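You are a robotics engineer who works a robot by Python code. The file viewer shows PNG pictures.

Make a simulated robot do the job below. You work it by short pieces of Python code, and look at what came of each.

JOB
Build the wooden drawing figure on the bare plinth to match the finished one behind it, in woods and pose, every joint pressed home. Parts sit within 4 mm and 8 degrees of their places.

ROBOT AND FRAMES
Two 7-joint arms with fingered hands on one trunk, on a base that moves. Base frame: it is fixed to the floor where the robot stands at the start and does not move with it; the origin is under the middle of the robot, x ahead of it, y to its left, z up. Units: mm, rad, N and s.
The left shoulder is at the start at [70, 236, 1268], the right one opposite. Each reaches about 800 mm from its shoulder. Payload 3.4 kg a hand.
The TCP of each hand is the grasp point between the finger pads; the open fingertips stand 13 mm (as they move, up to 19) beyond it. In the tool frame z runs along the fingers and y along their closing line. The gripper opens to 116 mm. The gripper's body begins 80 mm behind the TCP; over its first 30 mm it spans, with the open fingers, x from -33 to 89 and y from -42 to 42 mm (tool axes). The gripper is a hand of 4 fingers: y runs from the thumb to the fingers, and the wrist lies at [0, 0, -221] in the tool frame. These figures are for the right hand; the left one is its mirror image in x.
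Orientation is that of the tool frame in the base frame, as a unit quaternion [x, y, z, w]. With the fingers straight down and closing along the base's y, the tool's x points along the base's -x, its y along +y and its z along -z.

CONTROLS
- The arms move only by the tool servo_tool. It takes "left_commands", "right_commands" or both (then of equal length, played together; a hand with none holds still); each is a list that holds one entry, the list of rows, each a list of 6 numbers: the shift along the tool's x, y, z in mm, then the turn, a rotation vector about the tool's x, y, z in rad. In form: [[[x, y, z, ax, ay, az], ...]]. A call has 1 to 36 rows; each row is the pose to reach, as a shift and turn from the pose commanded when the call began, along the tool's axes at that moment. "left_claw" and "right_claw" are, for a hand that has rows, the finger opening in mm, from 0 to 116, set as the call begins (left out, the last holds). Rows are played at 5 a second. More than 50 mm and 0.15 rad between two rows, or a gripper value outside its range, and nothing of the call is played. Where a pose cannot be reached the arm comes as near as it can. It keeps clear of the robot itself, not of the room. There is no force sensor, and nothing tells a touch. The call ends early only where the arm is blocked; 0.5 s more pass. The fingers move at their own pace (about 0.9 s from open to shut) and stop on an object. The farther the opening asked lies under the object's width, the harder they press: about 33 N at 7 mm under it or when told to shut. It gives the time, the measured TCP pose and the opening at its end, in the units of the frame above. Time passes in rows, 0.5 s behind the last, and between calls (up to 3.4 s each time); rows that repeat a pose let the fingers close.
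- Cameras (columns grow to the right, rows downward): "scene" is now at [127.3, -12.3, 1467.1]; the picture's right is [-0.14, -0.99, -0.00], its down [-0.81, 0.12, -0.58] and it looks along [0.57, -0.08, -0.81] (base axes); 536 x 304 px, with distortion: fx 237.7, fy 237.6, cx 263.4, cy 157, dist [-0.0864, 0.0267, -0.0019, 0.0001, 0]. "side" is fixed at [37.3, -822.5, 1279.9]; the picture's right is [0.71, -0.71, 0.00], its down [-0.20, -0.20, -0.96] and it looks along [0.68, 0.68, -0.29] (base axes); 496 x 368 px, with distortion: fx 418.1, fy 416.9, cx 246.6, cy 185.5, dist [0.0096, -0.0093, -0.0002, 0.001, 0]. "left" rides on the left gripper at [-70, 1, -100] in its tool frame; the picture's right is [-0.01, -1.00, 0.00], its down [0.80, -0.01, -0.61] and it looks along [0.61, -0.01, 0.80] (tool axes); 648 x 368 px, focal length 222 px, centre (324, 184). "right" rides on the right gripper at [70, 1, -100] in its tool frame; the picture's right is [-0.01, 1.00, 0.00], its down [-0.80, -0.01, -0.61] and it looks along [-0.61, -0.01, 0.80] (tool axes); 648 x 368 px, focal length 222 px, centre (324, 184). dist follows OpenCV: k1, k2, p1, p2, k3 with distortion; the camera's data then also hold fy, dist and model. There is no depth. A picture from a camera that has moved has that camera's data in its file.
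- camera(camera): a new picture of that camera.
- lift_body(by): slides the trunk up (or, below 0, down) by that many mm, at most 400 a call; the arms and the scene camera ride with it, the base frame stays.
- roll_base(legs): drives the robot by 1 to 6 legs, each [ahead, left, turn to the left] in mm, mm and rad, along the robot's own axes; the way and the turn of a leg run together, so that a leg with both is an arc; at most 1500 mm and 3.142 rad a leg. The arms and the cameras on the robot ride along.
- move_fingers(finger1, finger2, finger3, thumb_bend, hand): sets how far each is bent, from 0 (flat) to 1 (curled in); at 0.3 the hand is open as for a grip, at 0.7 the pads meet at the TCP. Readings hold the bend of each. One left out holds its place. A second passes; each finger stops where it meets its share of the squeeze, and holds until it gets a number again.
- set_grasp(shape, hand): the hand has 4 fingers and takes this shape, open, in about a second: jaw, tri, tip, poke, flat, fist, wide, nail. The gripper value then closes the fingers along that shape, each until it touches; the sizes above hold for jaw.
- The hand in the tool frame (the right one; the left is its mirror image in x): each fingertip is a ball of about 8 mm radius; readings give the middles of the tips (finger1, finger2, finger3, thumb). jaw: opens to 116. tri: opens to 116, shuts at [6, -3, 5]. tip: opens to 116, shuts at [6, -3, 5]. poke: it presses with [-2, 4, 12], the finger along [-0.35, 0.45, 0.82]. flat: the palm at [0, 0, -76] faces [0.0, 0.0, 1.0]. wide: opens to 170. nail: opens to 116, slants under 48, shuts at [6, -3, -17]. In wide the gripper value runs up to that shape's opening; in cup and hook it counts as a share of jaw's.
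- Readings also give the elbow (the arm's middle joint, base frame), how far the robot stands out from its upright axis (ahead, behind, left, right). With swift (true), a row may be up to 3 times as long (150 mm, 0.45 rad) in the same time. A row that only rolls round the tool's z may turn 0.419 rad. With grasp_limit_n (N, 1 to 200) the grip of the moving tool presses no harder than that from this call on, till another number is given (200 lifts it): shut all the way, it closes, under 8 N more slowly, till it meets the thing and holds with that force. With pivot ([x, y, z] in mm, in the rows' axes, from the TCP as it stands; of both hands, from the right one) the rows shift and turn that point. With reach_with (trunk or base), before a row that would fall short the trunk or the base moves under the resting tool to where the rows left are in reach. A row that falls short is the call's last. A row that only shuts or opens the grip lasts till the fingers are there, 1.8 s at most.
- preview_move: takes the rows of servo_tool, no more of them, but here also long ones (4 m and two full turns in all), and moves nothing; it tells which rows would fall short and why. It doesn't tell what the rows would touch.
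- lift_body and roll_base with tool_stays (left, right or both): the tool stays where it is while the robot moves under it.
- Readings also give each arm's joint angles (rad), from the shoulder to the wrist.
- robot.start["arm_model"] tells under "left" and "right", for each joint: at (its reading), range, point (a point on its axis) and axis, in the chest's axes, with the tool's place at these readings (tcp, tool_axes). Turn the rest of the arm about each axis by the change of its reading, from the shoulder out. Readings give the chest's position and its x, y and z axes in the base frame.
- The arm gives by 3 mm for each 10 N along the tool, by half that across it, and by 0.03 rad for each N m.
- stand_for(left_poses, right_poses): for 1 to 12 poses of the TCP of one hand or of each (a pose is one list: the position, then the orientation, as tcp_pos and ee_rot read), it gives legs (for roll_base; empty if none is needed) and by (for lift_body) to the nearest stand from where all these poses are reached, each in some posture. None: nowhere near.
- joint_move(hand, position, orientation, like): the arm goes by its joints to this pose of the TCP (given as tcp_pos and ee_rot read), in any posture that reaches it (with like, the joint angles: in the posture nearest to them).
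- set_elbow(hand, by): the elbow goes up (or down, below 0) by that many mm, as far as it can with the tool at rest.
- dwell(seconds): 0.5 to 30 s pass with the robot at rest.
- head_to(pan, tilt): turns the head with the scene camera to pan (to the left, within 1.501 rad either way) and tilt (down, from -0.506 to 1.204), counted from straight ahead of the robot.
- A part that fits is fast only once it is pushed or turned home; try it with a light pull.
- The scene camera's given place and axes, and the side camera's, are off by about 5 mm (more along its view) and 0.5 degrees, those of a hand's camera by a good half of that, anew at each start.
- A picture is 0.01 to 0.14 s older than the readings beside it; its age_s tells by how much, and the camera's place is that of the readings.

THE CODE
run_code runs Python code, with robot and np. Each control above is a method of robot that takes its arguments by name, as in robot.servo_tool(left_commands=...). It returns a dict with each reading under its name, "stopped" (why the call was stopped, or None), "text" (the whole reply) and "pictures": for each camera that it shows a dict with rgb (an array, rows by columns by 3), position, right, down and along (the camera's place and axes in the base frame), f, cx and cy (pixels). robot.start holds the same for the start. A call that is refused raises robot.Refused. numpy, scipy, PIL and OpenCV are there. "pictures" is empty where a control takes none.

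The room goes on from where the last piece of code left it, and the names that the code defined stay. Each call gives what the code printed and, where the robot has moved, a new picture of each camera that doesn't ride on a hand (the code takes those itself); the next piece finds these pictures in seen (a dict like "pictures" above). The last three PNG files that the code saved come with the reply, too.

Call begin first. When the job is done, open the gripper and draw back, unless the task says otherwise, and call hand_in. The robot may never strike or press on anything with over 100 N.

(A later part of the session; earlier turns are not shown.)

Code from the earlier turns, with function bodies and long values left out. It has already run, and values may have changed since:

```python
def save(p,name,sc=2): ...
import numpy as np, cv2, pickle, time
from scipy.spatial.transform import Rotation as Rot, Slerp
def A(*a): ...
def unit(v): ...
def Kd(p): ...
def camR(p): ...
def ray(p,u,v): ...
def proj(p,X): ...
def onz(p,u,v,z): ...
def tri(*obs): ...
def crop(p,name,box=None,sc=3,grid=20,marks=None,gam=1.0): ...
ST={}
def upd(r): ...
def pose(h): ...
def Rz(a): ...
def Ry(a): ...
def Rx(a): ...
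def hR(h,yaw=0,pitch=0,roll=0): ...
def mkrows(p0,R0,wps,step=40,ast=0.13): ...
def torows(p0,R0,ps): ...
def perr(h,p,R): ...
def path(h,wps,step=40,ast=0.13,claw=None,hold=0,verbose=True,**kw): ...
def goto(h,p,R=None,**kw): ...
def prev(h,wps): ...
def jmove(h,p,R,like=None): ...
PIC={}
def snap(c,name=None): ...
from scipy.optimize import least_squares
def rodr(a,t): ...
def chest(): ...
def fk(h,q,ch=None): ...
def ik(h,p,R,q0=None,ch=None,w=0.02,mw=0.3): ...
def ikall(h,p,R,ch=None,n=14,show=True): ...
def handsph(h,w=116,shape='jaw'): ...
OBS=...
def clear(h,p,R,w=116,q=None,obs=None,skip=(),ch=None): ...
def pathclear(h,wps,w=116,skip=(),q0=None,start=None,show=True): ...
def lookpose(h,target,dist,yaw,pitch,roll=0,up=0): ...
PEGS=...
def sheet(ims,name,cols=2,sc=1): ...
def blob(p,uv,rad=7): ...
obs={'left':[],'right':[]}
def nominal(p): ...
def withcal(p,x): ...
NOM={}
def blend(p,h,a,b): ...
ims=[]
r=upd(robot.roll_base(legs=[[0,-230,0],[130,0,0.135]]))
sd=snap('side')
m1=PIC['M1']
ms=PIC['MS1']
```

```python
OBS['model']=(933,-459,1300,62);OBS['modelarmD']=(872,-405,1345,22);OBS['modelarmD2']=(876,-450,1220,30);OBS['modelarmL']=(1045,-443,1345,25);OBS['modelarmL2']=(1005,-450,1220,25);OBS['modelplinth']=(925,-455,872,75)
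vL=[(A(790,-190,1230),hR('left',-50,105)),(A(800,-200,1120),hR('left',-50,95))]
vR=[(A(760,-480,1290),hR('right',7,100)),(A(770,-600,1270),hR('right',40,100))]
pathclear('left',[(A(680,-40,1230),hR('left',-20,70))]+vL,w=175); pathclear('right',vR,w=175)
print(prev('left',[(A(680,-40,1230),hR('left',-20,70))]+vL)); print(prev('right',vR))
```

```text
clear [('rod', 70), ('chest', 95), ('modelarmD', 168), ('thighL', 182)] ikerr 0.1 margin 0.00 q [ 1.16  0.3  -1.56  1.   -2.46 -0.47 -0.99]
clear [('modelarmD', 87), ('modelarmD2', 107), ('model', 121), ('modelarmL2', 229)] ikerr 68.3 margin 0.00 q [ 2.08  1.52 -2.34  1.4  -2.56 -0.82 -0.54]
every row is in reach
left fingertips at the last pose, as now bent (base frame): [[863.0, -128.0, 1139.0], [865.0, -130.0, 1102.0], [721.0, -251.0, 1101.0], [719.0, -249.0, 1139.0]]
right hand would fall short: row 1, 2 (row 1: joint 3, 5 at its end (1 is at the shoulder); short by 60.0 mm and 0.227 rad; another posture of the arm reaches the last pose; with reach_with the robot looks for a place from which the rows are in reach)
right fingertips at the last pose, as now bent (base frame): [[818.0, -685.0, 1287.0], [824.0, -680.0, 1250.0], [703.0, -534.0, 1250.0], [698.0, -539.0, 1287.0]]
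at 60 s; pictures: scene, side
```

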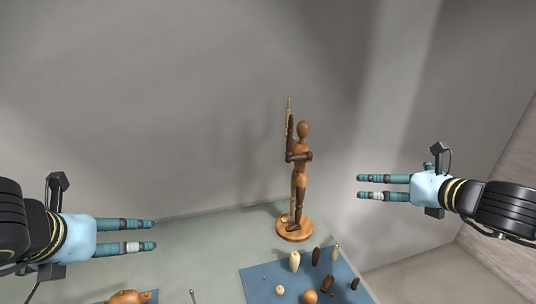

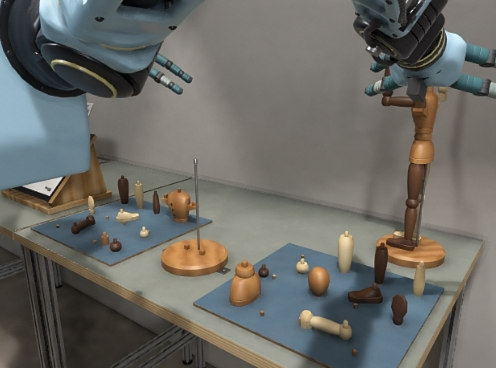

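```python
path('left',[(A(680,-40,1230),hR('left',-20,70)),vL[0]],hold=1); print(ST['left_joint angles'],ST['left_elbow'])
p=snap('left','M2');crop(p,'a.png',box=(170,0,480,340),sc=4,grid=20)
goto('left',*vL[1],hold=1); print(ST['left_joint angles'],ST['left_elbow'])
p=snap('left','M3');crop(p,'b.png',box=(170,0,480,340),sc=4,grid=20)
print(ST['right_joint angles'])
ikall('right',*vR[0]);print();ikall('right',*vR[1]);
```

```text
left at [ 789.3 -189.8 1232.7] err [-0.7  0.2  2.7] [-0.23 -0.22  0.27] w 169.9
[1.119, 0.415, -1.288, 1.267, -2.56, -0.372, -0.976] [394.2, 140.7, 1199.0]
left at [ 798.8 -198.1 1115.8] err [-1.2  1.9 -4.2] [ 0.04  0.06 -0.26] w 169.9
[1.157, 0.319, -1.564, 1.026, -2.461, -0.473, -0.993] [402.2, 117.1, 1197.2]
[0.979, 2.138, -1.07, 2.332, -2.402, 0.272, -0.454]
  q [ 0.22  0.05  0.33  2.17  0.5  -0.72  1.21] mg 0.34 elbow [ 323. -457. 1047.]
  q [ 0.07  0.72  0.1   2.17  0.03 -0.53  2.26] mg 0.34 elbow [ 301. -619. 1104.]
  q [ 1.93  1.48 -2.13  2.17 -0.54 -0.79 -2.69] mg 0.31 elbow [ 320. -706. 1309.]
  q [ 1.36  1.5  -1.54  2.17  2.61  0.76  0.4 ] mg 0.25 elbow [ 318. -707. 1297.]
  q [ 0.25 -0.01  0.36  2.17 -2.62  0.75 -2.01] mg 0.24 elbow [ 327. -440. 1048.]
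  q [ 2.34 -0.38  2.57  2.17 -0.04 -1.47 -0.89] mg 0.00 elbow [ 423. -332. 1470.]

  q [ 0.25  0.79  0.41  1.4   2.13 -0.99  0.36] mg 0.73 elbow [ 333. -637. 1136.]
  q [-0.48  1.83 -0.03  1.4  -2.18 -0.96 -0.73] mg 0.67 elbow [ 327. -699. 1356.]
  q [-0.62  1.66  0.3   1.4   0.67  0.85  2.55] mg 0.45 elbow [ 312. -709. 1317.]
  q [ 1.87  1.54 -2.12  1.4   0.55  0.81  2.62] mg 0.39 elbow [ 308. -710. 1303.]
  q [ 0.54  0.43  0.73  1.4  -1.57  1.36 -2.66] mg 0.34 elbow [ 393. -555. 1111.]
  q [ 1.88  1.54 -2.13  1.4  -2.59 -0.81 -0.53] mg 0.27 elbow [ 308. -710. 1303.]
at 65 s; pictures: scene, side, a.png, b.png
```

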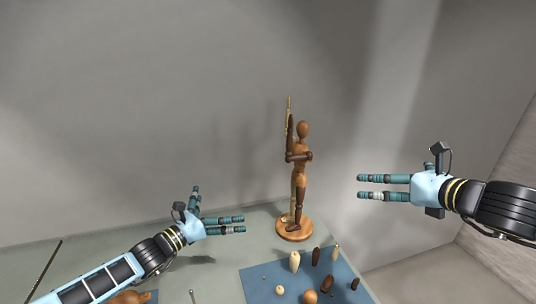

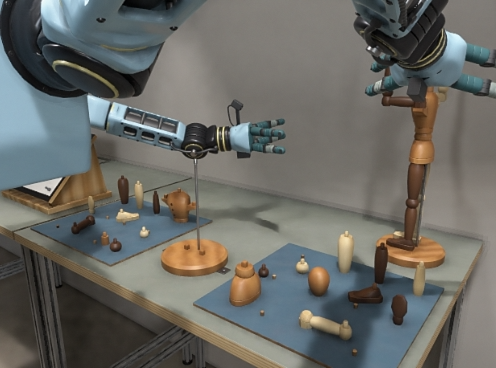

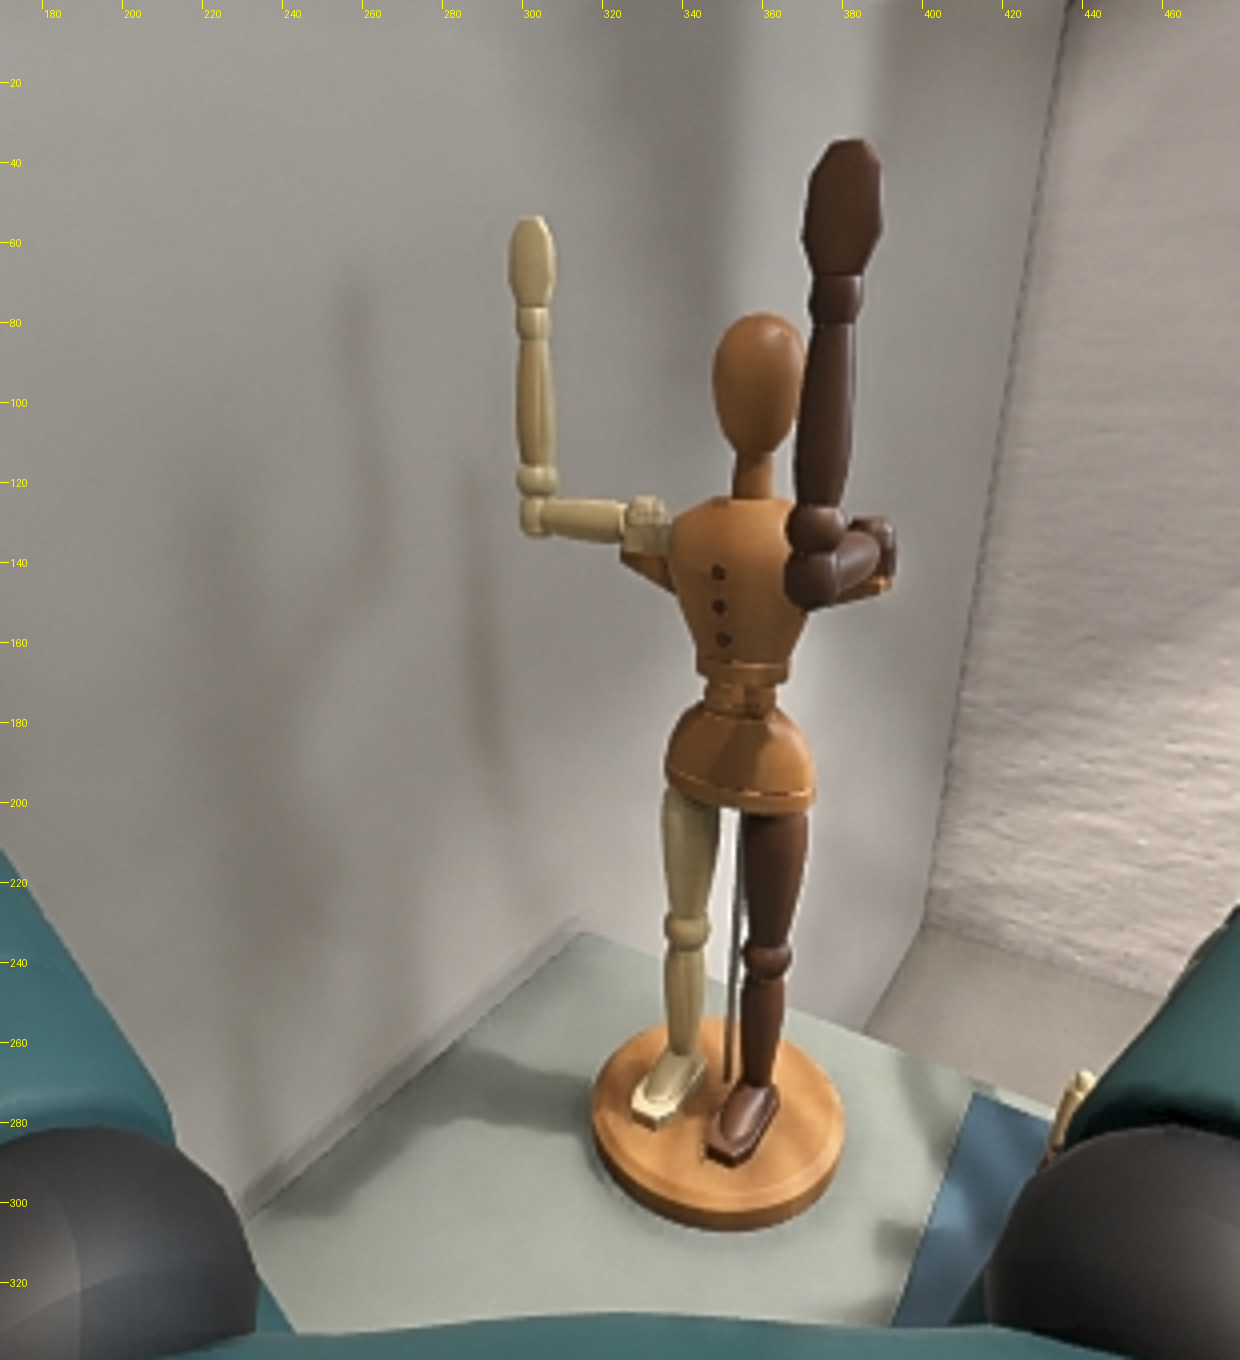

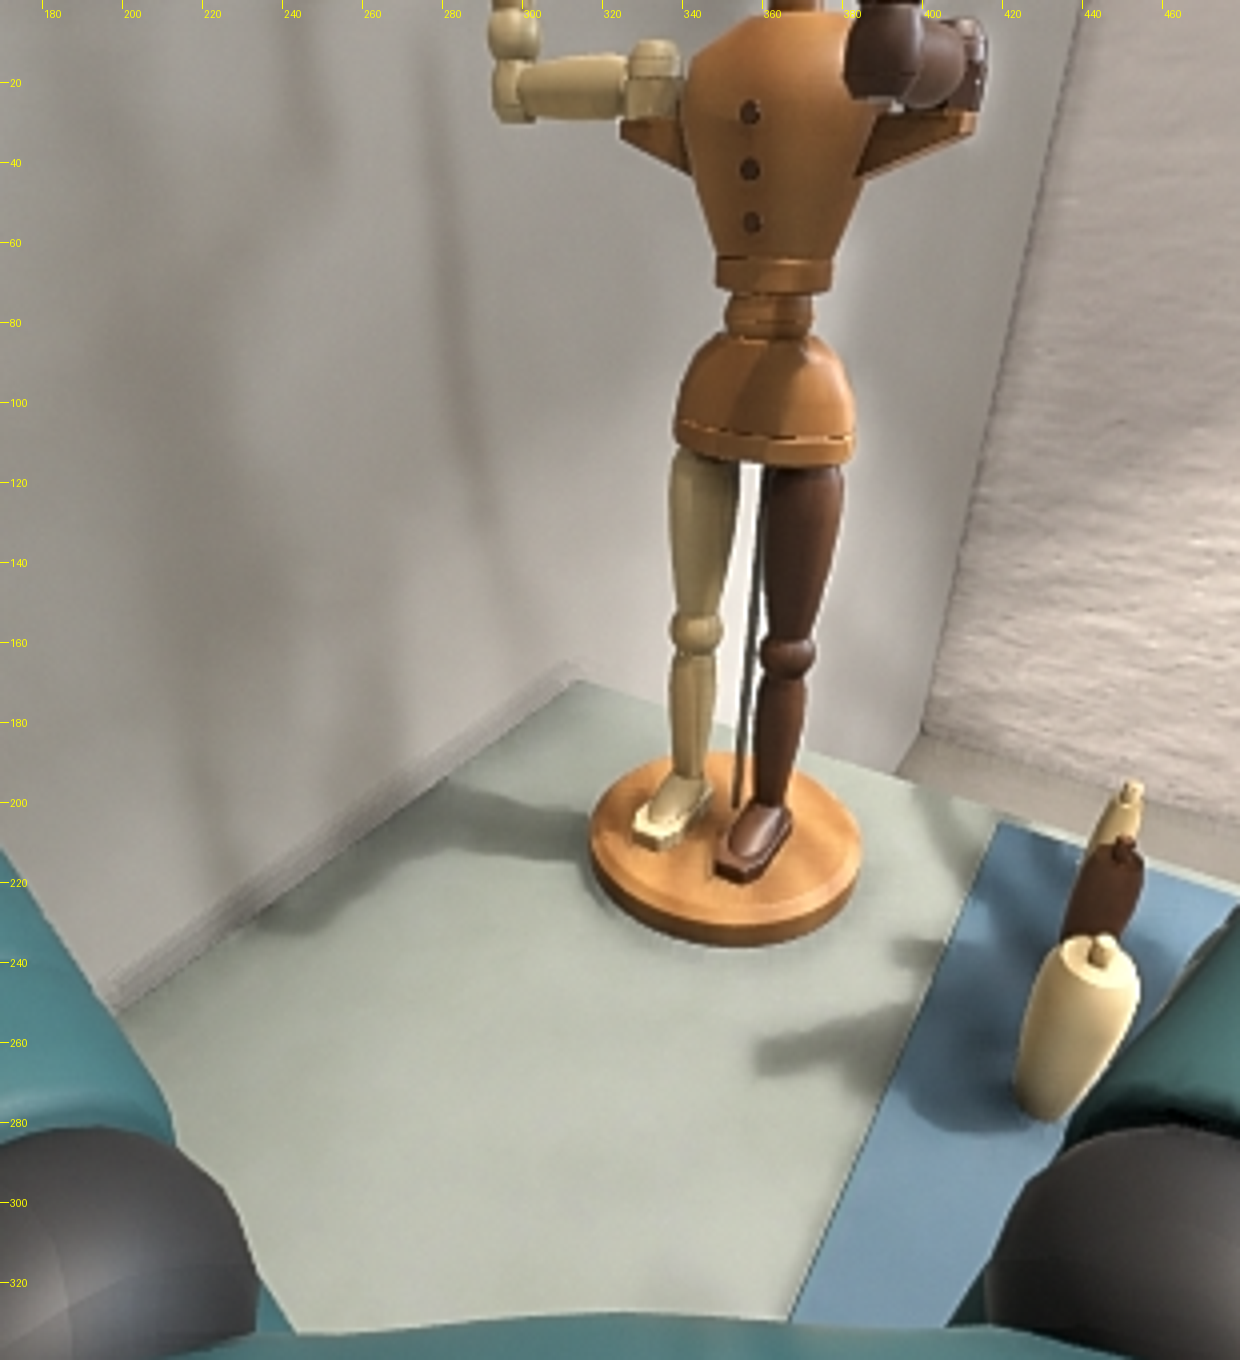

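```python
path('left',[(A(790,-190,1230),hR('left',-50,95)),(A(680,-20,1230),hR('left',-20,70)),(A(640,60,1230),hR('left',0,50))])
upd(robot.lift_body(by=110)); print(ST['chest position'],pose('right')[0])
w=[(A(720,-540,1440),hR('right',7,65)),(A(900,-455,1420),hR('right',7,60))]
c_,e_,q_=pathclear('right',w,w=175); print(prev('right',w))
if c_>30 and e_<3:
    path('right',w,hold=1); print(ST['right_joint angles'])
    p=snap('right','M4');crop(p,'a.png',box=(200,0,450,300),sc=4,grid=20)
```

```text
left at [ 641.7   58.8 1231.7] err [ 1.7 -1.2  1.7] [ 0.15 -0.05 -0.06] w 169.9
[134.0, -221.2, 1418.0] [ 666.9 -587.3 1359.9]
clear [('modelarmD', 52), ('model', 98), ('modelarmL', 152), ('modelarmD2', 182)] ikerr 0.1 margin 0.15 q [-0.81  2.42  0.69  1.32 -1.57  0.5  -0.86]
every row is in reach
right fingertips at the last pose, as now bent (base frame): [[909.0, -550.0, 1444.0], [891.0, -552.0, 1411.0], [869.0, -363.0, 1410.0], [888.0, -362.0, 1443.0]]
right at [ 898.9 -455.3 1419.9] err [-1.1 -0.3 -0.1] [ 0.05  0.14 -0.22] w 170.2
[-0.77, 2.417, 0.668, 1.346, -1.562, 0.504, -0.846]
at 73 s; pictures: scene, side, a.png
```

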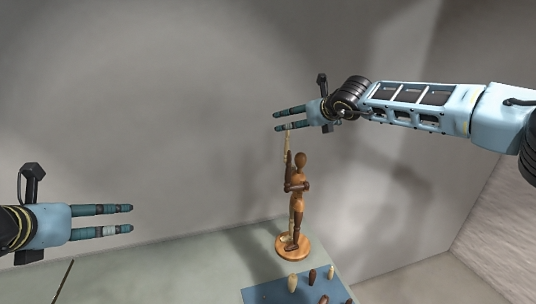

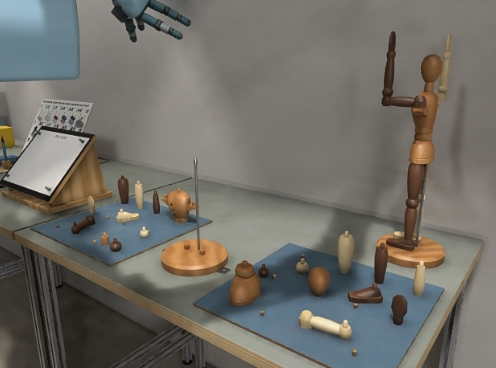

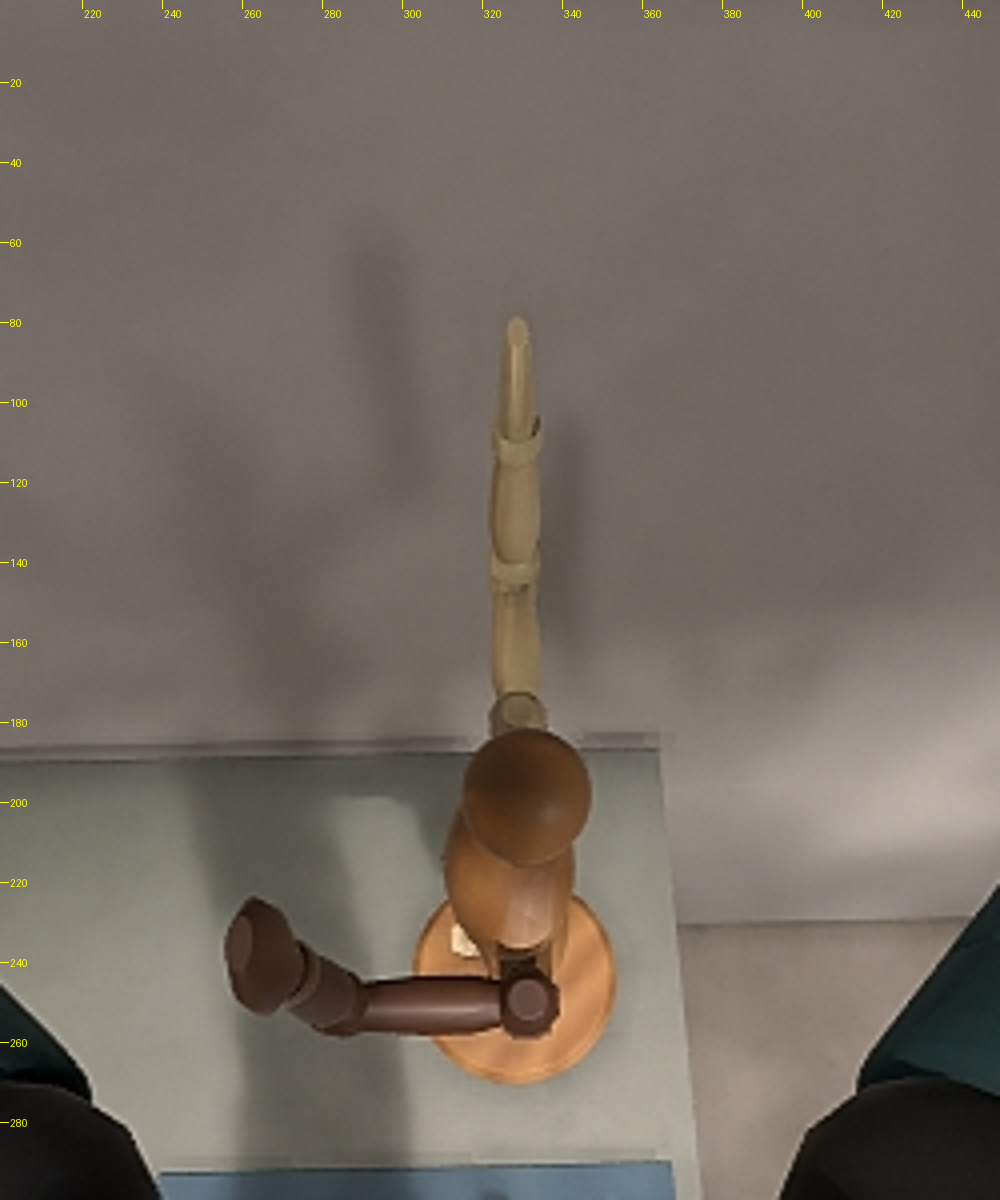

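```python
goto('right',A(893,-399,1420),hR('right',7.5,60),hold=1)
p=snap('right','M5');crop(p,'a.png',box=(250,60,420,300),sc=4,grid=20)
path('right',[(A(740,-480,1430),hR('right',7,65))])
upd(robot.lift_body(by=-160)); print(ST['chest position'],pose('right')[0],pose('left')[0],ST['right_joint angles'])
w=[(A(790,-500,1190),hR('right',15,95))]
pathclear('right',w,w=175); print(prev('right',w))
```

```text
right at [ 893.1 -399.6 1419.4] err [ 0.1 -0.6 -0.6] [-0.03 -0.28  0.15] w 170.2
right at [ 743.5 -477.1 1429.8] err [ 3.5  2.9 -0.2] [0.07 0.2  0.12] w 170.2
[135.9, -221.1, 1255.2] [ 742.9 -477.4 1272.1] [ 642.4   59.4 1182.1] [-0.288, 1.789, 0.583, 2.129, -2.084, 0.874, -0.609]
clear [('modelarmD', 70), ('modelarmD2', 75), ('model', 100), ('shinD', 191)] ikerr 0.1 margin 0.00 q [ 0.04  0.95  0.04  1.96 -2.86  0.27 -0.88]
every row is in reach
right fingertips at the last pose, as now bent (base frame): [[798.0, -596.0, 1207.0], [802.0, -595.0, 1169.0], [754.0, -411.0, 1169.0], [751.0, -413.0, 1206.0]]
at 78 s; pictures: scene, side, a.png
```

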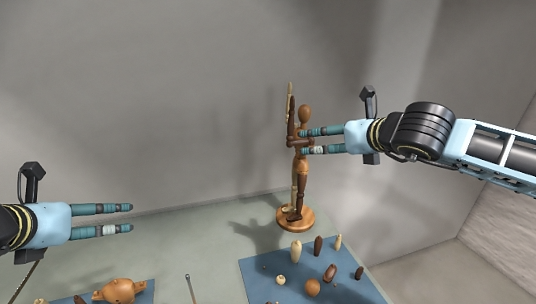

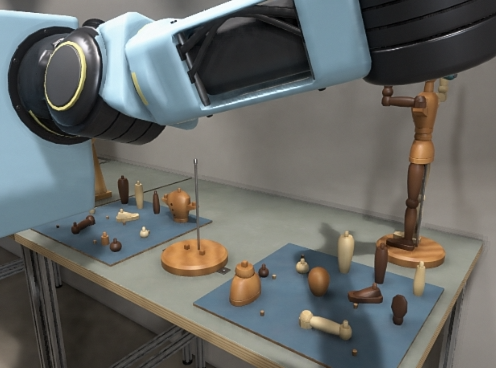

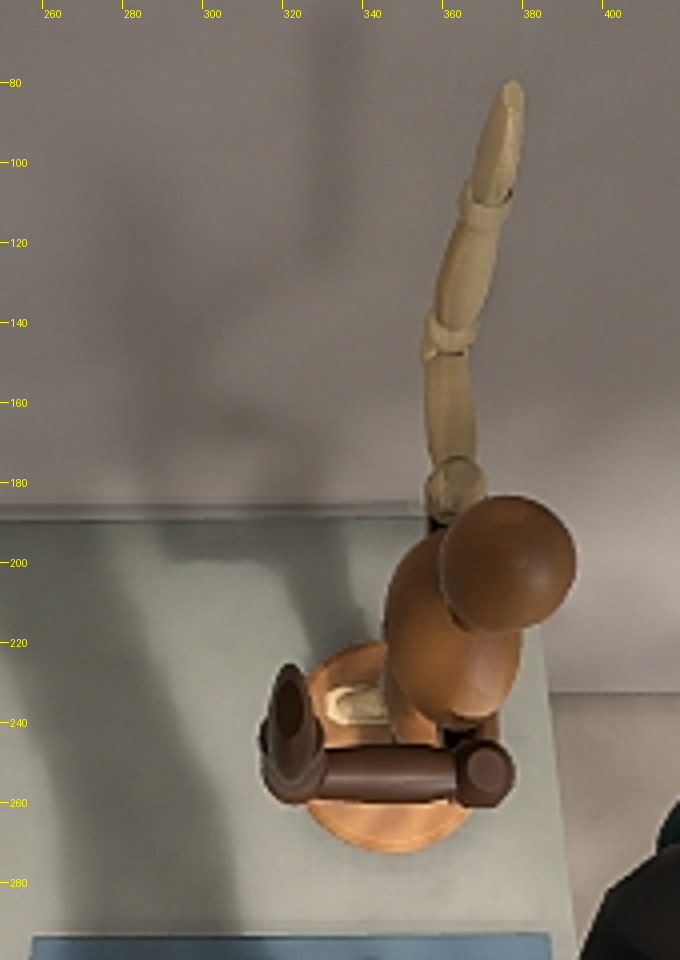

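```python
goto('right',A(790,-480,1205),hR('right',12,95),hold=1); print(ST['right_joint angles'],ST['right_elbow'])
p=snap('right','M6');crop(p,'a.png',box=(200,0,440,320),sc=4,grid=20)
w=[(A(820,-470,1040),hR('right',10,85))]
c_,e_,q_=pathclear('right',w,w=175); print(prev('right',w))
if c_>30 and e_<3:
    path('right',w,hold=1); print(ST['right_joint angles'],ST['right_elbow'])
    p=snap('right','M7');crop(p,'b.png',box=(200,0,440,320),sc=4,grid=20)
```

```text
right at [ 766.8 -476.3 1234.5] err [-23.2   3.7  29.5] [-2.35 13.65 -2.21] w 170.2
[-0.539, 1.67, 0.567, 2.166, -2.834, 0.623, -0.162] [311.2, -706.6, 1274.4]
clear [('modelarmD', 39), ('shinD', 54), ('thighL', 57), ('modelarmD2', 62)] ikerr 108.8 margin 0.00 q [-1.15  1.9   0.86  1.82 -2.86  0.42 -0.05]
right hand would fall short: row 1 (row 1: joint 5 at its end (1 is at the shoulder); short by 195.0 mm and 0.07 rad; another posture of the arm reaches the last pose; with reach_with the robot looks for a place from which the rows are in reach)
right fingertips at the last pose, as now bent (base frame): [[826.0, -569.0, 1060.0], [824.0, -569.0, 1022.0], [791.0, -382.0, 1022.0], [794.0, -382.0, 1059.0]]
at 79 s; pictures: scene, side, a.png
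```

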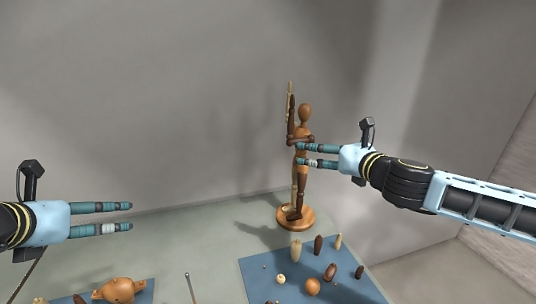

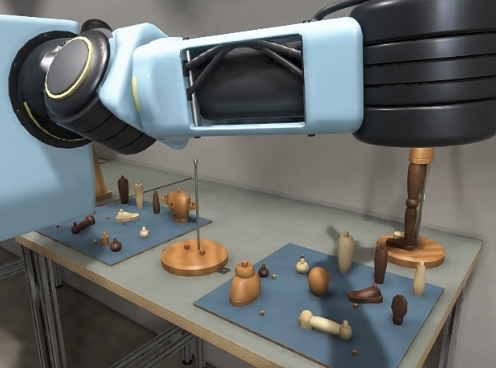

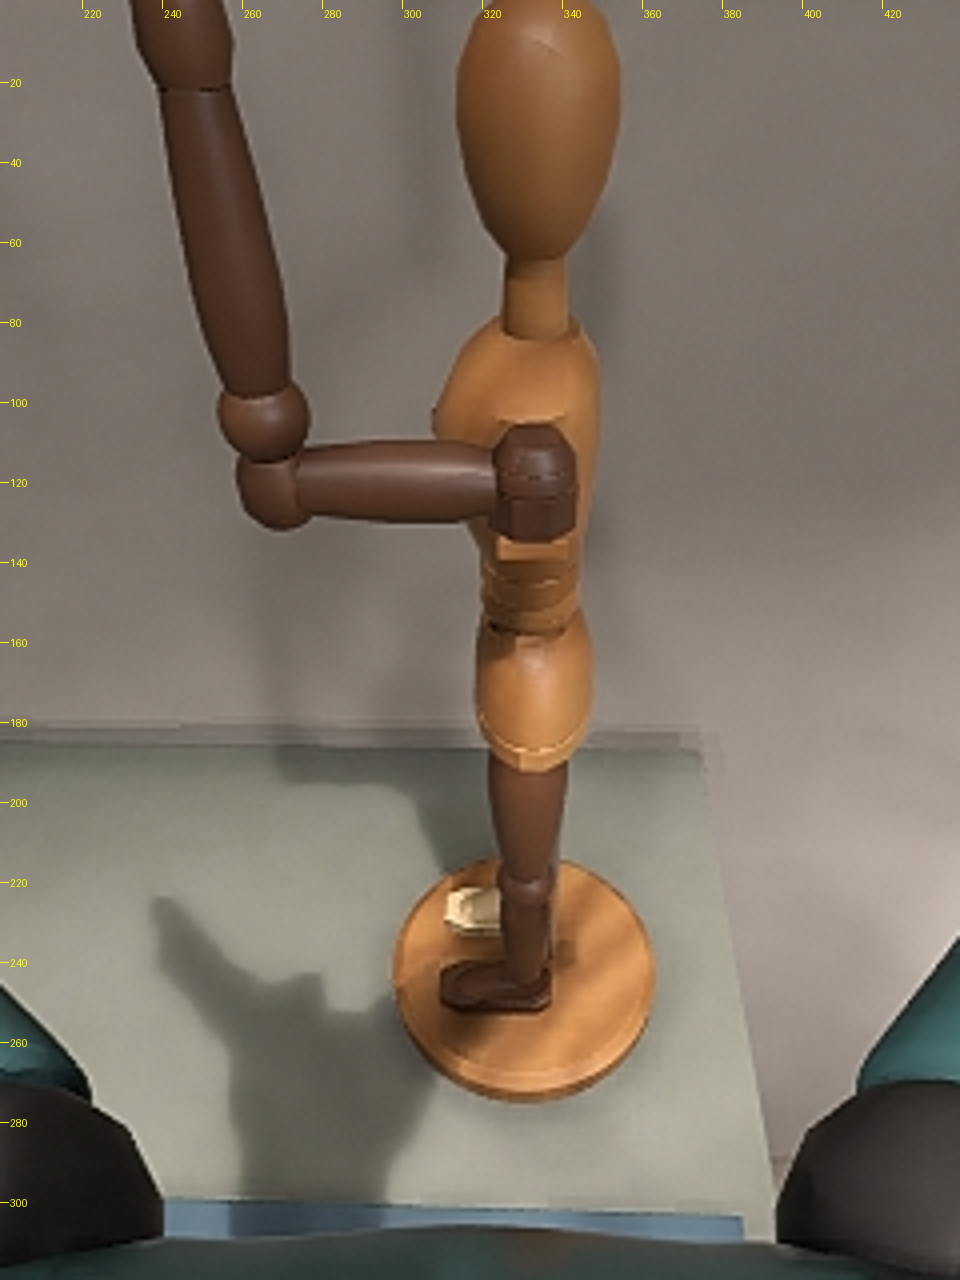

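```python
goto('right',A(700,-520,1250),hR('right',7,55))
r=upd(robot.roll_base(legs=[[-105,30,0]])); print(r['stopped'],ST['robot x, y, heading'],pose('left')[0],pose('right')[0],ST['chest position'])
upd(robot.head_to(pan=0,tilt=0.7))
upd(robot.set_grasp(shape='jaw',hand='right'));
TH=7.6
print(ST['right_joint angles'],ST['left_joint angles'])
for pt in (45,70,90):
  for yw in (10,50,90):
    print(pt,yw); o=ikall('right',A(545,-150,1000),hR('right',yw,pt),n=10,show=False)
    for q in o[:4]: print('   ',q[0],'%.2f'%q[2],q[3].round())
```

```text
right at [ 700.4 -521.4 1249.2] err [ 0.4 -1.4 -0.8] [ 0.01 -0.39 -0.03] w 170.2
None [23.8, -205.6, 0.136] [ 530.8   75.7 1182.4] [ 588.9 -505.4 1249.5] [24.2, -204.7, 1250.4]
[-0.255, 1.534, 0.705, 2.157, -1.897, 1.164, -0.935] [1.206, 1.084, -0.913, 2.21, -2.196, 1.381, -0.693]
45 10
    [ 0.44  0.08 -0.79  1.93 -0.16 -1.61  2.31] 0.40 [ 261. -412. 1012.]
    [ 1.96  0.19 -2.23  1.93  0.85 -1.08 -2.68] 0.32 [ 386. -423. 1337.]
    [ 1.34  0.43 -1.64  1.93 -2.62  1.45 -0.01] 0.24 [ 388. -480. 1189.]
    [ 0.22 -0.2  -0.58  1.93  2.72  1.51 -1.15] 0.15 [ 196. -349.  997.]
45 50
    [ 0.7   0.57 -0.91  1.97  0.7  -1.14  1.89] 0.55 [ 311. -533. 1078.]
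    [ 1.3   0.74 -1.58  1.97 -2.31  0.82 -0.85] 0.55 [ 359. -560. 1193.]
    [ 1.62  0.7  -1.92  1.97  0.84 -0.66  2.51] 0.49 [ 372. -550. 1252.]
    [ 0.75  0.6  -0.97  1.97 -2.43  1.11 -1.21] 0.44 [ 318. -539. 1089.]
45 90
    [ 0.9   0.58 -0.95  1.58 -1.63  1.14 -2.29] 0.71 [ 341. -529. 1114.]
    [ 0.61  0.26 -0.45  1.58  1.12 -1.5   0.75] 0.50 [ 307. -462. 1047.]
    [ 1.65  0.65 -1.97  1.58 -0.84  0.62 -2.53] 0.47 [ 377. -539. 1259.]
    [ 2.04  0.36 -2.57  1.58  0.25  0.49  3.  ] 0.00 [ 378. -477. 1347.]
70 10
    [ 0.07  0.05 -0.76  1.97 -0.74 -1.06  2.37] 0.45 [ 165. -416.  979.]
    [ 1.57  0.26 -2.15  1.97  0.14 -1.53 -2.59] 0.41 [ 400. -438. 1236.]
    [ 0.21  0.18 -0.88  1.97  2.47  1.17 -0.62] 0.39 [ 204. -445.  988.]
    [ 1.87  0.01 -2.42  1.97 -2.76  1.44  0.9 ] 0.10 [ 388. -374. 1311.]
70 50
    [ 0.47  0.72 -0.93  2.02  0.32 -0.52  2.09] 0.49 [ 261. -574. 1062.]
    [ 1.62  0.72 -2.22  2.02 -0.47 -0.6  -2.64] 0.35 [ 367. -559. 1245.]
    [ 0.    0.11 -0.31  2.02 -2.55  0.85 -2.03] 0.31 [ 156. -445.  978.]
    [ 1.62  0.72 -2.22  2.02  2.67  0.6   0.5 ] 0.19 [ 367. -559. 1245.]
70 90
    [ 1.6   0.67 -2.17  1.51  0.31  0.6   2.61] 0.39 [ 373. -548. 1241.]
    [ 0.46  0.35 -0.4   1.51 -1.57  1.2  -2.72] 0.28 [ 275. -491. 1029.]
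    [ 1.71  0.6  -2.35  1.51 -2.58 -0.65 -0.69] 0.21 [ 380. -532. 1264.]
90 10
    [ 0.75  0.42 -1.57  1.81  2.31  1.42  0.13] 0.56 [ 314. -487. 1059.]
    [ 1.13  0.34 -1.97  1.81 -0.55 -1.63 -2.76] 0.25 [ 369. -462. 1128.]
    [-0.12 -0.03 -0.66  1.81 -1.43 -0.62  2.85] 0.15 [ 112. -403.  978.]
90 50
    [ 0.84  0.82 -1.56  1.87  1.87  0.53  0.69] 0.64 [ 304. -585. 1113.]
    [ 0.16  0.56 -0.72  1.87 -0.17 -0.04  2.26] 0.64 [ 202. -548. 1016.]
    [-0.    0.35 -0.48  1.87 -1.84  0.22 -2.55] 0.45 [ 161. -506.  990.]
    [ 0.61  0.79 -1.28  1.87 -1.31 -0.38 -2.55] 0.45 [ 276. -584. 1082.]
90 90
    [ 1.37  0.62 -2.12  1.31  0.64  0.93  2.24] 0.45 [ 371. -535. 1190.]
    [ 1.03  0.7  -1.56  1.31  0.08  0.84  2.55] 0.45 [ 340. -553. 1134.]
    [ 1.4   0.61 -2.16  1.31 -2.45 -0.94 -0.92] 0.41 [ 374. -532. 1195.]
at 84 s; pictures: scene, side
```

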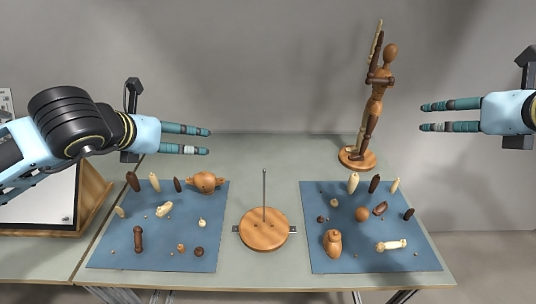

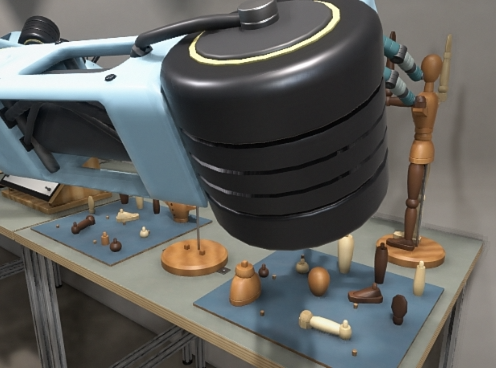

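```python
wR=[(A(560,-260,1220),hR('right',80,30))]
wL=[(A(540,-70,1220),hR('left',-70,85))]
pathclear('right',wR);print(prev('right',wR));pathclear('left',wL,w=175);print(prev('left',wL))
```

```text
clear [('rod', 178), ('modelarmD', 208), ('modelarmD2', 208), ('model', 232)] ikerr 0.0 margin 0.18 q [-0.83  2.38  1.06  1.57 -0.76  1.17 -2.2 ]
every row is in reach
right fingertips at the last pose, as now bent (base frame): [[630.0, -254.0, 1226.0], [624.0, -286.0, 1207.0], [492.0, -263.0, 1207.0], [498.0, -230.0, 1226.0]]
clear [('rod', 132), ('chest', 211), ('easel', 235), ('uarmD', 248)] ikerr 0.1 margin 0.29 q [ 0.8   0.76 -0.57  1.75 -1.01  0.91 -2.49]
every row is in reach
left fingertips at the last pose, as now bent (base frame): [[623.0, -27.0, 1241.0], [622.0, -24.0, 1203.0], [445.0, -88.0, 1202.0], [447.0, -92.0, 1240.0]]
at 84 s; pictures: scene, side
```

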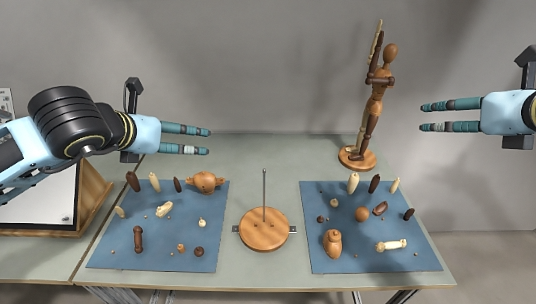

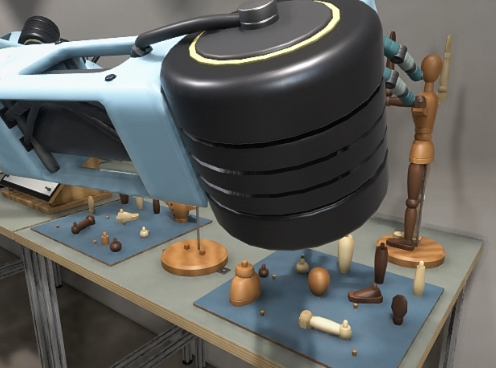

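```python
goto('right',A(555,-215,1215),hR('right',85,25),hold=1); goto('left',A(540,-90,1225),hR('left',-75,90),hold=1)
def claw(h,w,n=2,**kw):
    r=upd(robot.servo_tool(**{h+'_commands':[[[0.]*6]*n],h+'_claw':float(w)},**kw)); return r
ims=[]
for sh in('jaw','tri','tip'):
    upd(robot.set_grasp(shape=sh,hand='right'))
    for w in(50,22):
        claw('right',w,4); print(sh,w,ST['right_width'],ST['right_fingertips'],ST['right_bend'])
        a=snap('left','F_%s%d'%(sh,w))['rgb'][0:230,190:460]; b=snap('right','Fo_%s%d'%(sh,w))['rgb'][70:300,190:460]
        ims+=[a,b]
sheet(ims,'a.png',4,1.6)
```

```text
right at [ 554.8 -214.9 1217. ] err [-0.2  0.1  2. ] [-0.09 -0.41 -0.24] w 115.8
left at [ 542.5  -89.6 1225.9] err [2.5 0.4 0.9] [-0.   -0.   -0.07] w 169.9
jaw 50 49.4 [[19.2, 32.6, 5.0], [-19.3, 33.6, 5.4], [-19.2, -33.4, 5.4], [19.5, -32.5, 3.5]] [0.53, 0.53, 0.53, 0.53]
jaw 22 22.3 [[19.6, 18.5, 4.1], [-19.1, 19.1, 4.6], [-19.4, -19.0, 3.8], [18.9, -19.2, 5.3]] [0.63, 0.63, 0.63, 0.62]
tri 50 49.6 [[18.9, 33.2, 4.3], [-19.0, 32.6, 5.0], [-18.7, -32.8, 5.3], [19.0, -33.1, 4.1]] [0.53, 0.53, 0.53, 0.53]
tri 22 21.6 [[18.2, 18.1, 5.3], [-18.8, 18.6, 4.2], [-19.4, -18.3, 4.6], [18.5, -18.8, 4.5]] [0.63, 0.63, 0.63, 0.63]
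tip 50 49.7 [[18.8, 31.6, 3.5], [-19.3, 32.9, 3.2], [-19.3, -33.0, 4.4], [19.0, -32.9, 3.9]] [0.53, 0.53, 0.53, 0.53]
tip 22 22.1 [[18.9, 18.9, 4.0], [-18.8, 18.1, 4.4], [-18.5, -19.1, 3.7], [19.4, -18.5, 5.3]] [0.63, 0.63, 0.63, 0.62]
at 106 s; pictures: scene, side, a.png
```

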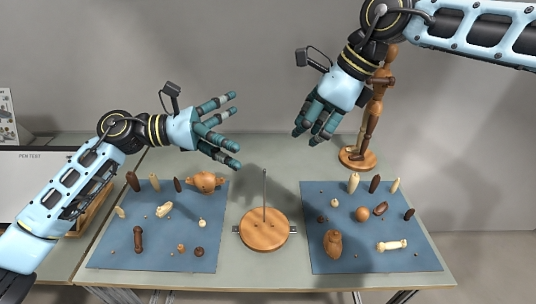

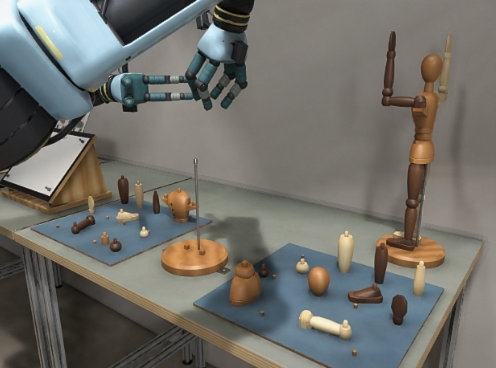

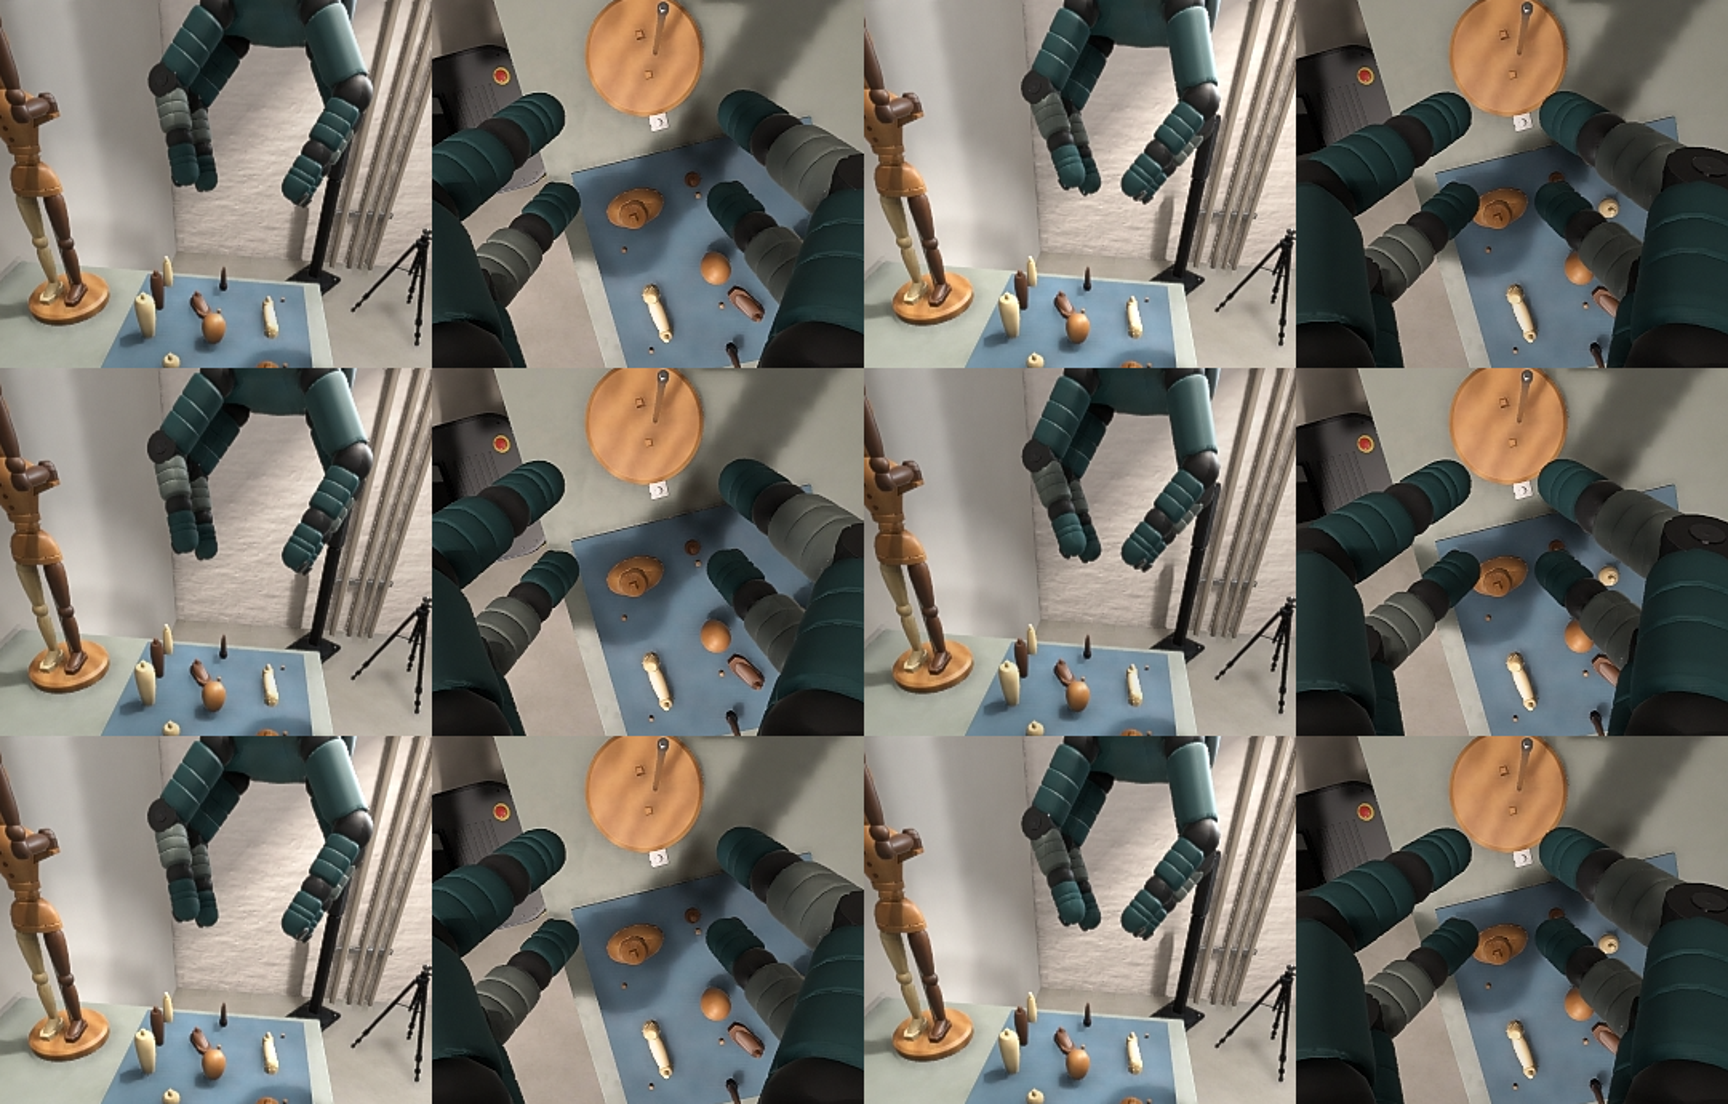

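```python
lib=r'''
CAL={'right':A(1.8,-0.34,-2.62,0.14,0.05,0.37),'left':A(1.23,-0.03,3.0,-0.14,-0.34,0.14)}
def cam(p):
    if 'tcp' not in p: return p
    h='right' if (p['tcp'][1].T@(p['position']-p['tcp'][0]))[0]>0 else 'left'
    q=withcal(blend(p,h,.5,.5),CAL[h]); q['hand']=h; q.pop('tcp'); return q
def safe(h,wps,w=116,skip=(),minc=15,**kw):
    c_,e_,q_=pathclear(h,wps,w=w,skip=skip); t=prev(h,wps)
    if not t.startswith('every row'): print(t.split('\n')[0]); return False
    if c_<minc: print('too close'); return False
    r=path(h,wps,**kw); e,a=perr(h,*wps[-1])
    return (not r['stopped']) and np.linalg.norm(e)<6 and np.linalg.norm(a)<2
'''
open('lib5.py','w').write(lib); exec(lib)
upd(robot.set_grasp(shape='wide',hand='right'))
goto('left',A(540,60,1180),hR('left',-30,55))
upd(robot.lift_body(by=-40))
c=A(600,-420,858)
calR2=[lookpose('right',c,d,y,pt,ro,up) for d,y,pt,ro,up in[(320,90,10,0,0),(330,90,45,0,10),(340,80,72,0,12),(340,45,72,0,12),(340,10,72,0,12),(320,-30,55,0,10),(300,0,0,0,0)]]
ims=[]
for i,(p,R) in enumerate(calR2):
    print(p)
    if safe('right',[(p,R)],w=175,hold=2): ims.append(snap('right','dR%d'%i)['rgb'])
sheet(ims,'a.png',2,1.2)
```

```text
left at [ 538.5   59.9 1178.9] err [-1.5 -0.1 -1.1] [-0.07  0.03  0.04] w 169.9
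[ 599.   -324.31 1031.46]
clear [('thighL', 84), ('pelvis', 90), ('head', 127), ('rod', 128)] ikerr 0.0 margin 0.03 q [-1.04  2.53  0.87  1.39 -0.92  1.2  -2.49]
right at [ 598.1 -324.3 1034.9] err [-0.9   0.01  3.44] [-0.1   0.15  0.09] w 170.0
[ 599.   -498.57 1052.34]
clear [('thighL', 73), ('shinD', 91), ('pelvis', 96), ('head', 118)] ikerr 35.7 margin 0.00 q [-1.15  1.92  1.06  1.3  -0.67  1.36 -3.  ]
right hand would fall short: row 1 (row 1: joint 1, 7 at its end (1 is at the shoulder); short by 43.0 mm and 0.157 rad; another posture of the arm reaches the last pose; with reach_with the robot looks for a place from which the rows are in reach)
[ 568.88 -590.75  994.13]
clear [('handD', 62), ('thighL', 64), ('shinD', 75), ('pelvis', 86)] ikerr 95.3 margin 0.00 q [ 0.48  0.7   0.51  1.   -1.56  2.   -3.  ]
right hand would fall short: row 2 (row 2: joint 1, 7 at its end (1 is at the shoulder); short by 136.0 mm and 0.559 rad; another posture of the arm reaches the last pose; with reach_with the robot looks for a place from which the rows are in reach)
[ 476.57 -542.02  994.13]
clear [('pelvis', 79), ('thighL', 80), ('handD', 92), ('head', 97)] ikerr 0.0 margin 0.16 q [-0.71  0.64  0.8   1.99 -1.12  1.02 -2.78]
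right at [ 479.2 -542.6  989.8] err [ 2.63 -0.58 -4.33] [-0.13  0.26  0.04] w 170.0
[ 428.9  -449.15  994.13]
clear [('pelvis', 86), ('uarmL', 94), ('table', 115), ('handD', 125)] ikerr 41.9 margin 0.00 q [-0.85 -0.05  0.42  2.51 -2.08  0.52 -2.36]
right hand would fall short: row 1 (row 1: joint 4 at its end (1 is at the shoulder); short by 37.0 mm and 0.209 rad; the last pose is in reach with the trunk moved by 100.0 mm; with reach_with the robot looks for a place from which the rows are in reach)
[ 508.28 -365.89 1026.89]
clear [('pelvis', 64), ('uarmL', 93), ('handD', 115), ('table', 117)] ikerr 32.3 margin 0.00 q [ 1.97  0.68 -2.16  2.34 -2.29  1.78  0.76]
right hand would fall short: row 1, 2 (row 1: joint 4 at its end (1 is at the shoulder); short by 24.0 mm and 0.175 rad; another posture of the arm reaches the last pose; with reach_with the robot looks for a place from which the rows are in reach)
[ 712.21 -419.    996.32]
clear [('modelarmD2', 43), ('modelarmD', 43), ('shinD', 47), ('handD', 50)] ikerr 51.5 margin 0.00 q [-1.15  2.57  0.77  1.05 -0.98  1.2  -1.18]
right hand would fall short: row 3 (row 3: the arm is stretched; short by 4.0 mm and 0.017 rad; no clear posture reaches the last pose from here; it does with the base 100.0 mm ahead and 0.0 to the left; it does with the tool turned by [0.0, -0.262, 0.0] rad about the base axes; with reach_with the robot looks for a place from which the rows are in reach)
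at 116 s; pictures: scene, side, a.png
```

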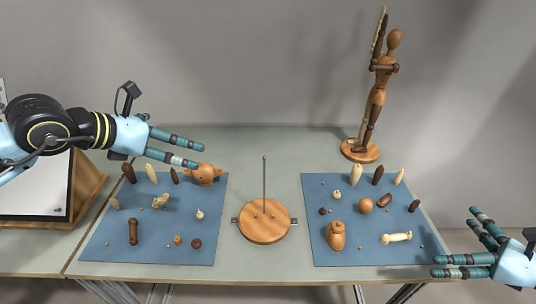

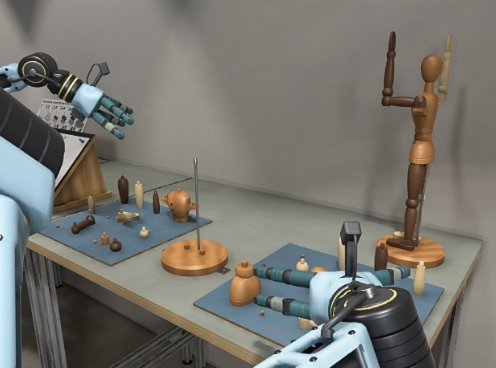

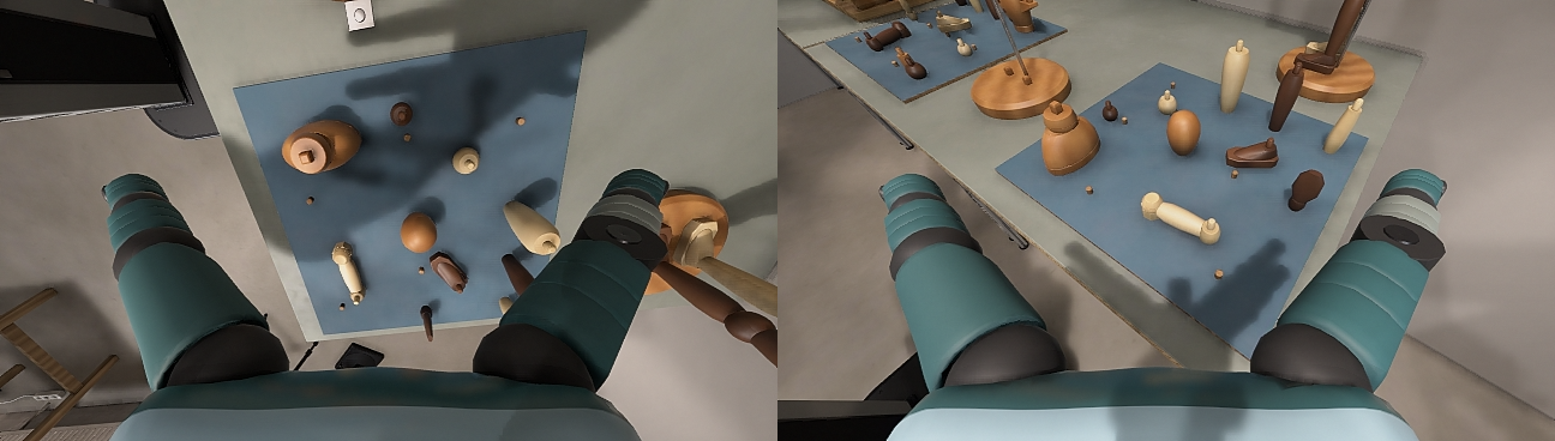

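```python
print(ST['right_joint angles'],ST['right_elbow'],ST['chest position'])
safe('right',[(A(520,-480,1150),hR('right',35,50))],w=175)
o=ikall('right',A(520,-420,1150),hR('right',35,45))
o=ikall('left',A(480,80,1150),hR('left',-25,45)); print(ST['left_joint angles'])
```

```text
[-0.773, 0.696, 0.789, 1.981, -1.051, 0.963, -2.822] [31.5, -636.0, 1056.0] [26.1, -205.4, 1210.9]
clear [('handD', 120), ('uarmL', 120), ('table', 140), ('pelvis', 147)] ikerr 0.0 margin 0.26 q [-0.68  1.27  1.1   2.23 -1.48  1.15 -1.62]
right at [ 518.6 -481.  1152.2] err [-1.4 -1.   2.2] [ 0.25 -0.42 -0.27] w 170.0
  q [ 1.69  1.65 -1.34  2.28  1.65 -1.07  1.78] mg 0.24 elbow [ 169. -698. 1219.]
  q [ 0.19  1.25  0.29  2.28  1.47 -1.38  1.77] mg 0.24 elbow [ 202. -681. 1140.]
  q [ 2.08  1.64 -1.71  2.28 -1.51  1.09 -1.36] mg 0.24 elbow [ 171. -698. 1212.]
  q [-0.7   1.49  1.08  2.28 -1.53  1.12 -1.36] mg 0.24 elbow [ 174. -698. 1205.]
  q [ 0.94  1.7  -0.63  2.28 -1.44  0.99 -1.37] mg 0.24 elbow [ 161. -698. 1241.]
  q [ 0.32  1.06  0.24  2.28 -1.78  1.56 -1.4 ] mg 0.24 elbow [ 224. -657. 1099.]
  q [ 2.88 -0.4   2.48  2.28 -1.64 -1.08 -0.37] mg 0.00 elbow [ 201. -325. 1456.]
  q [-0.32  1.86  0.56  2.21 -1.4   0.82 -1.3 ] mg 0.30 elbow [  77.  303. 1292.]
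  q [ 0.67  0.95 -0.16  2.21 -1.86  1.56 -1.35] mg 0.30 elbow [ 153.  275. 1102.]
  q [ 1.17  1.35 -0.81  2.21 -1.63  1.16 -1.28] mg 0.30 elbow [ 106.  312. 1198.]
  q [ 1.91  1.41 -1.6   2.21 -1.55  1.03 -1.28] mg 0.30 elbow [  93.  313. 1235.]
  q [ 0.67  0.95 -0.17  2.21  1.28 -1.56  1.79] mg 0.30 elbow [ 153.  275. 1102.]
  q [ 1.77  1.4  -1.44  2.21  1.58 -1.05  1.86] mg 0.30 elbow [  95.  313. 1229.]
[1.122, 1.25, -0.887, 2.086, -1.703, 0.909, -1.412]
at 117 s; pictures: scene, side
```

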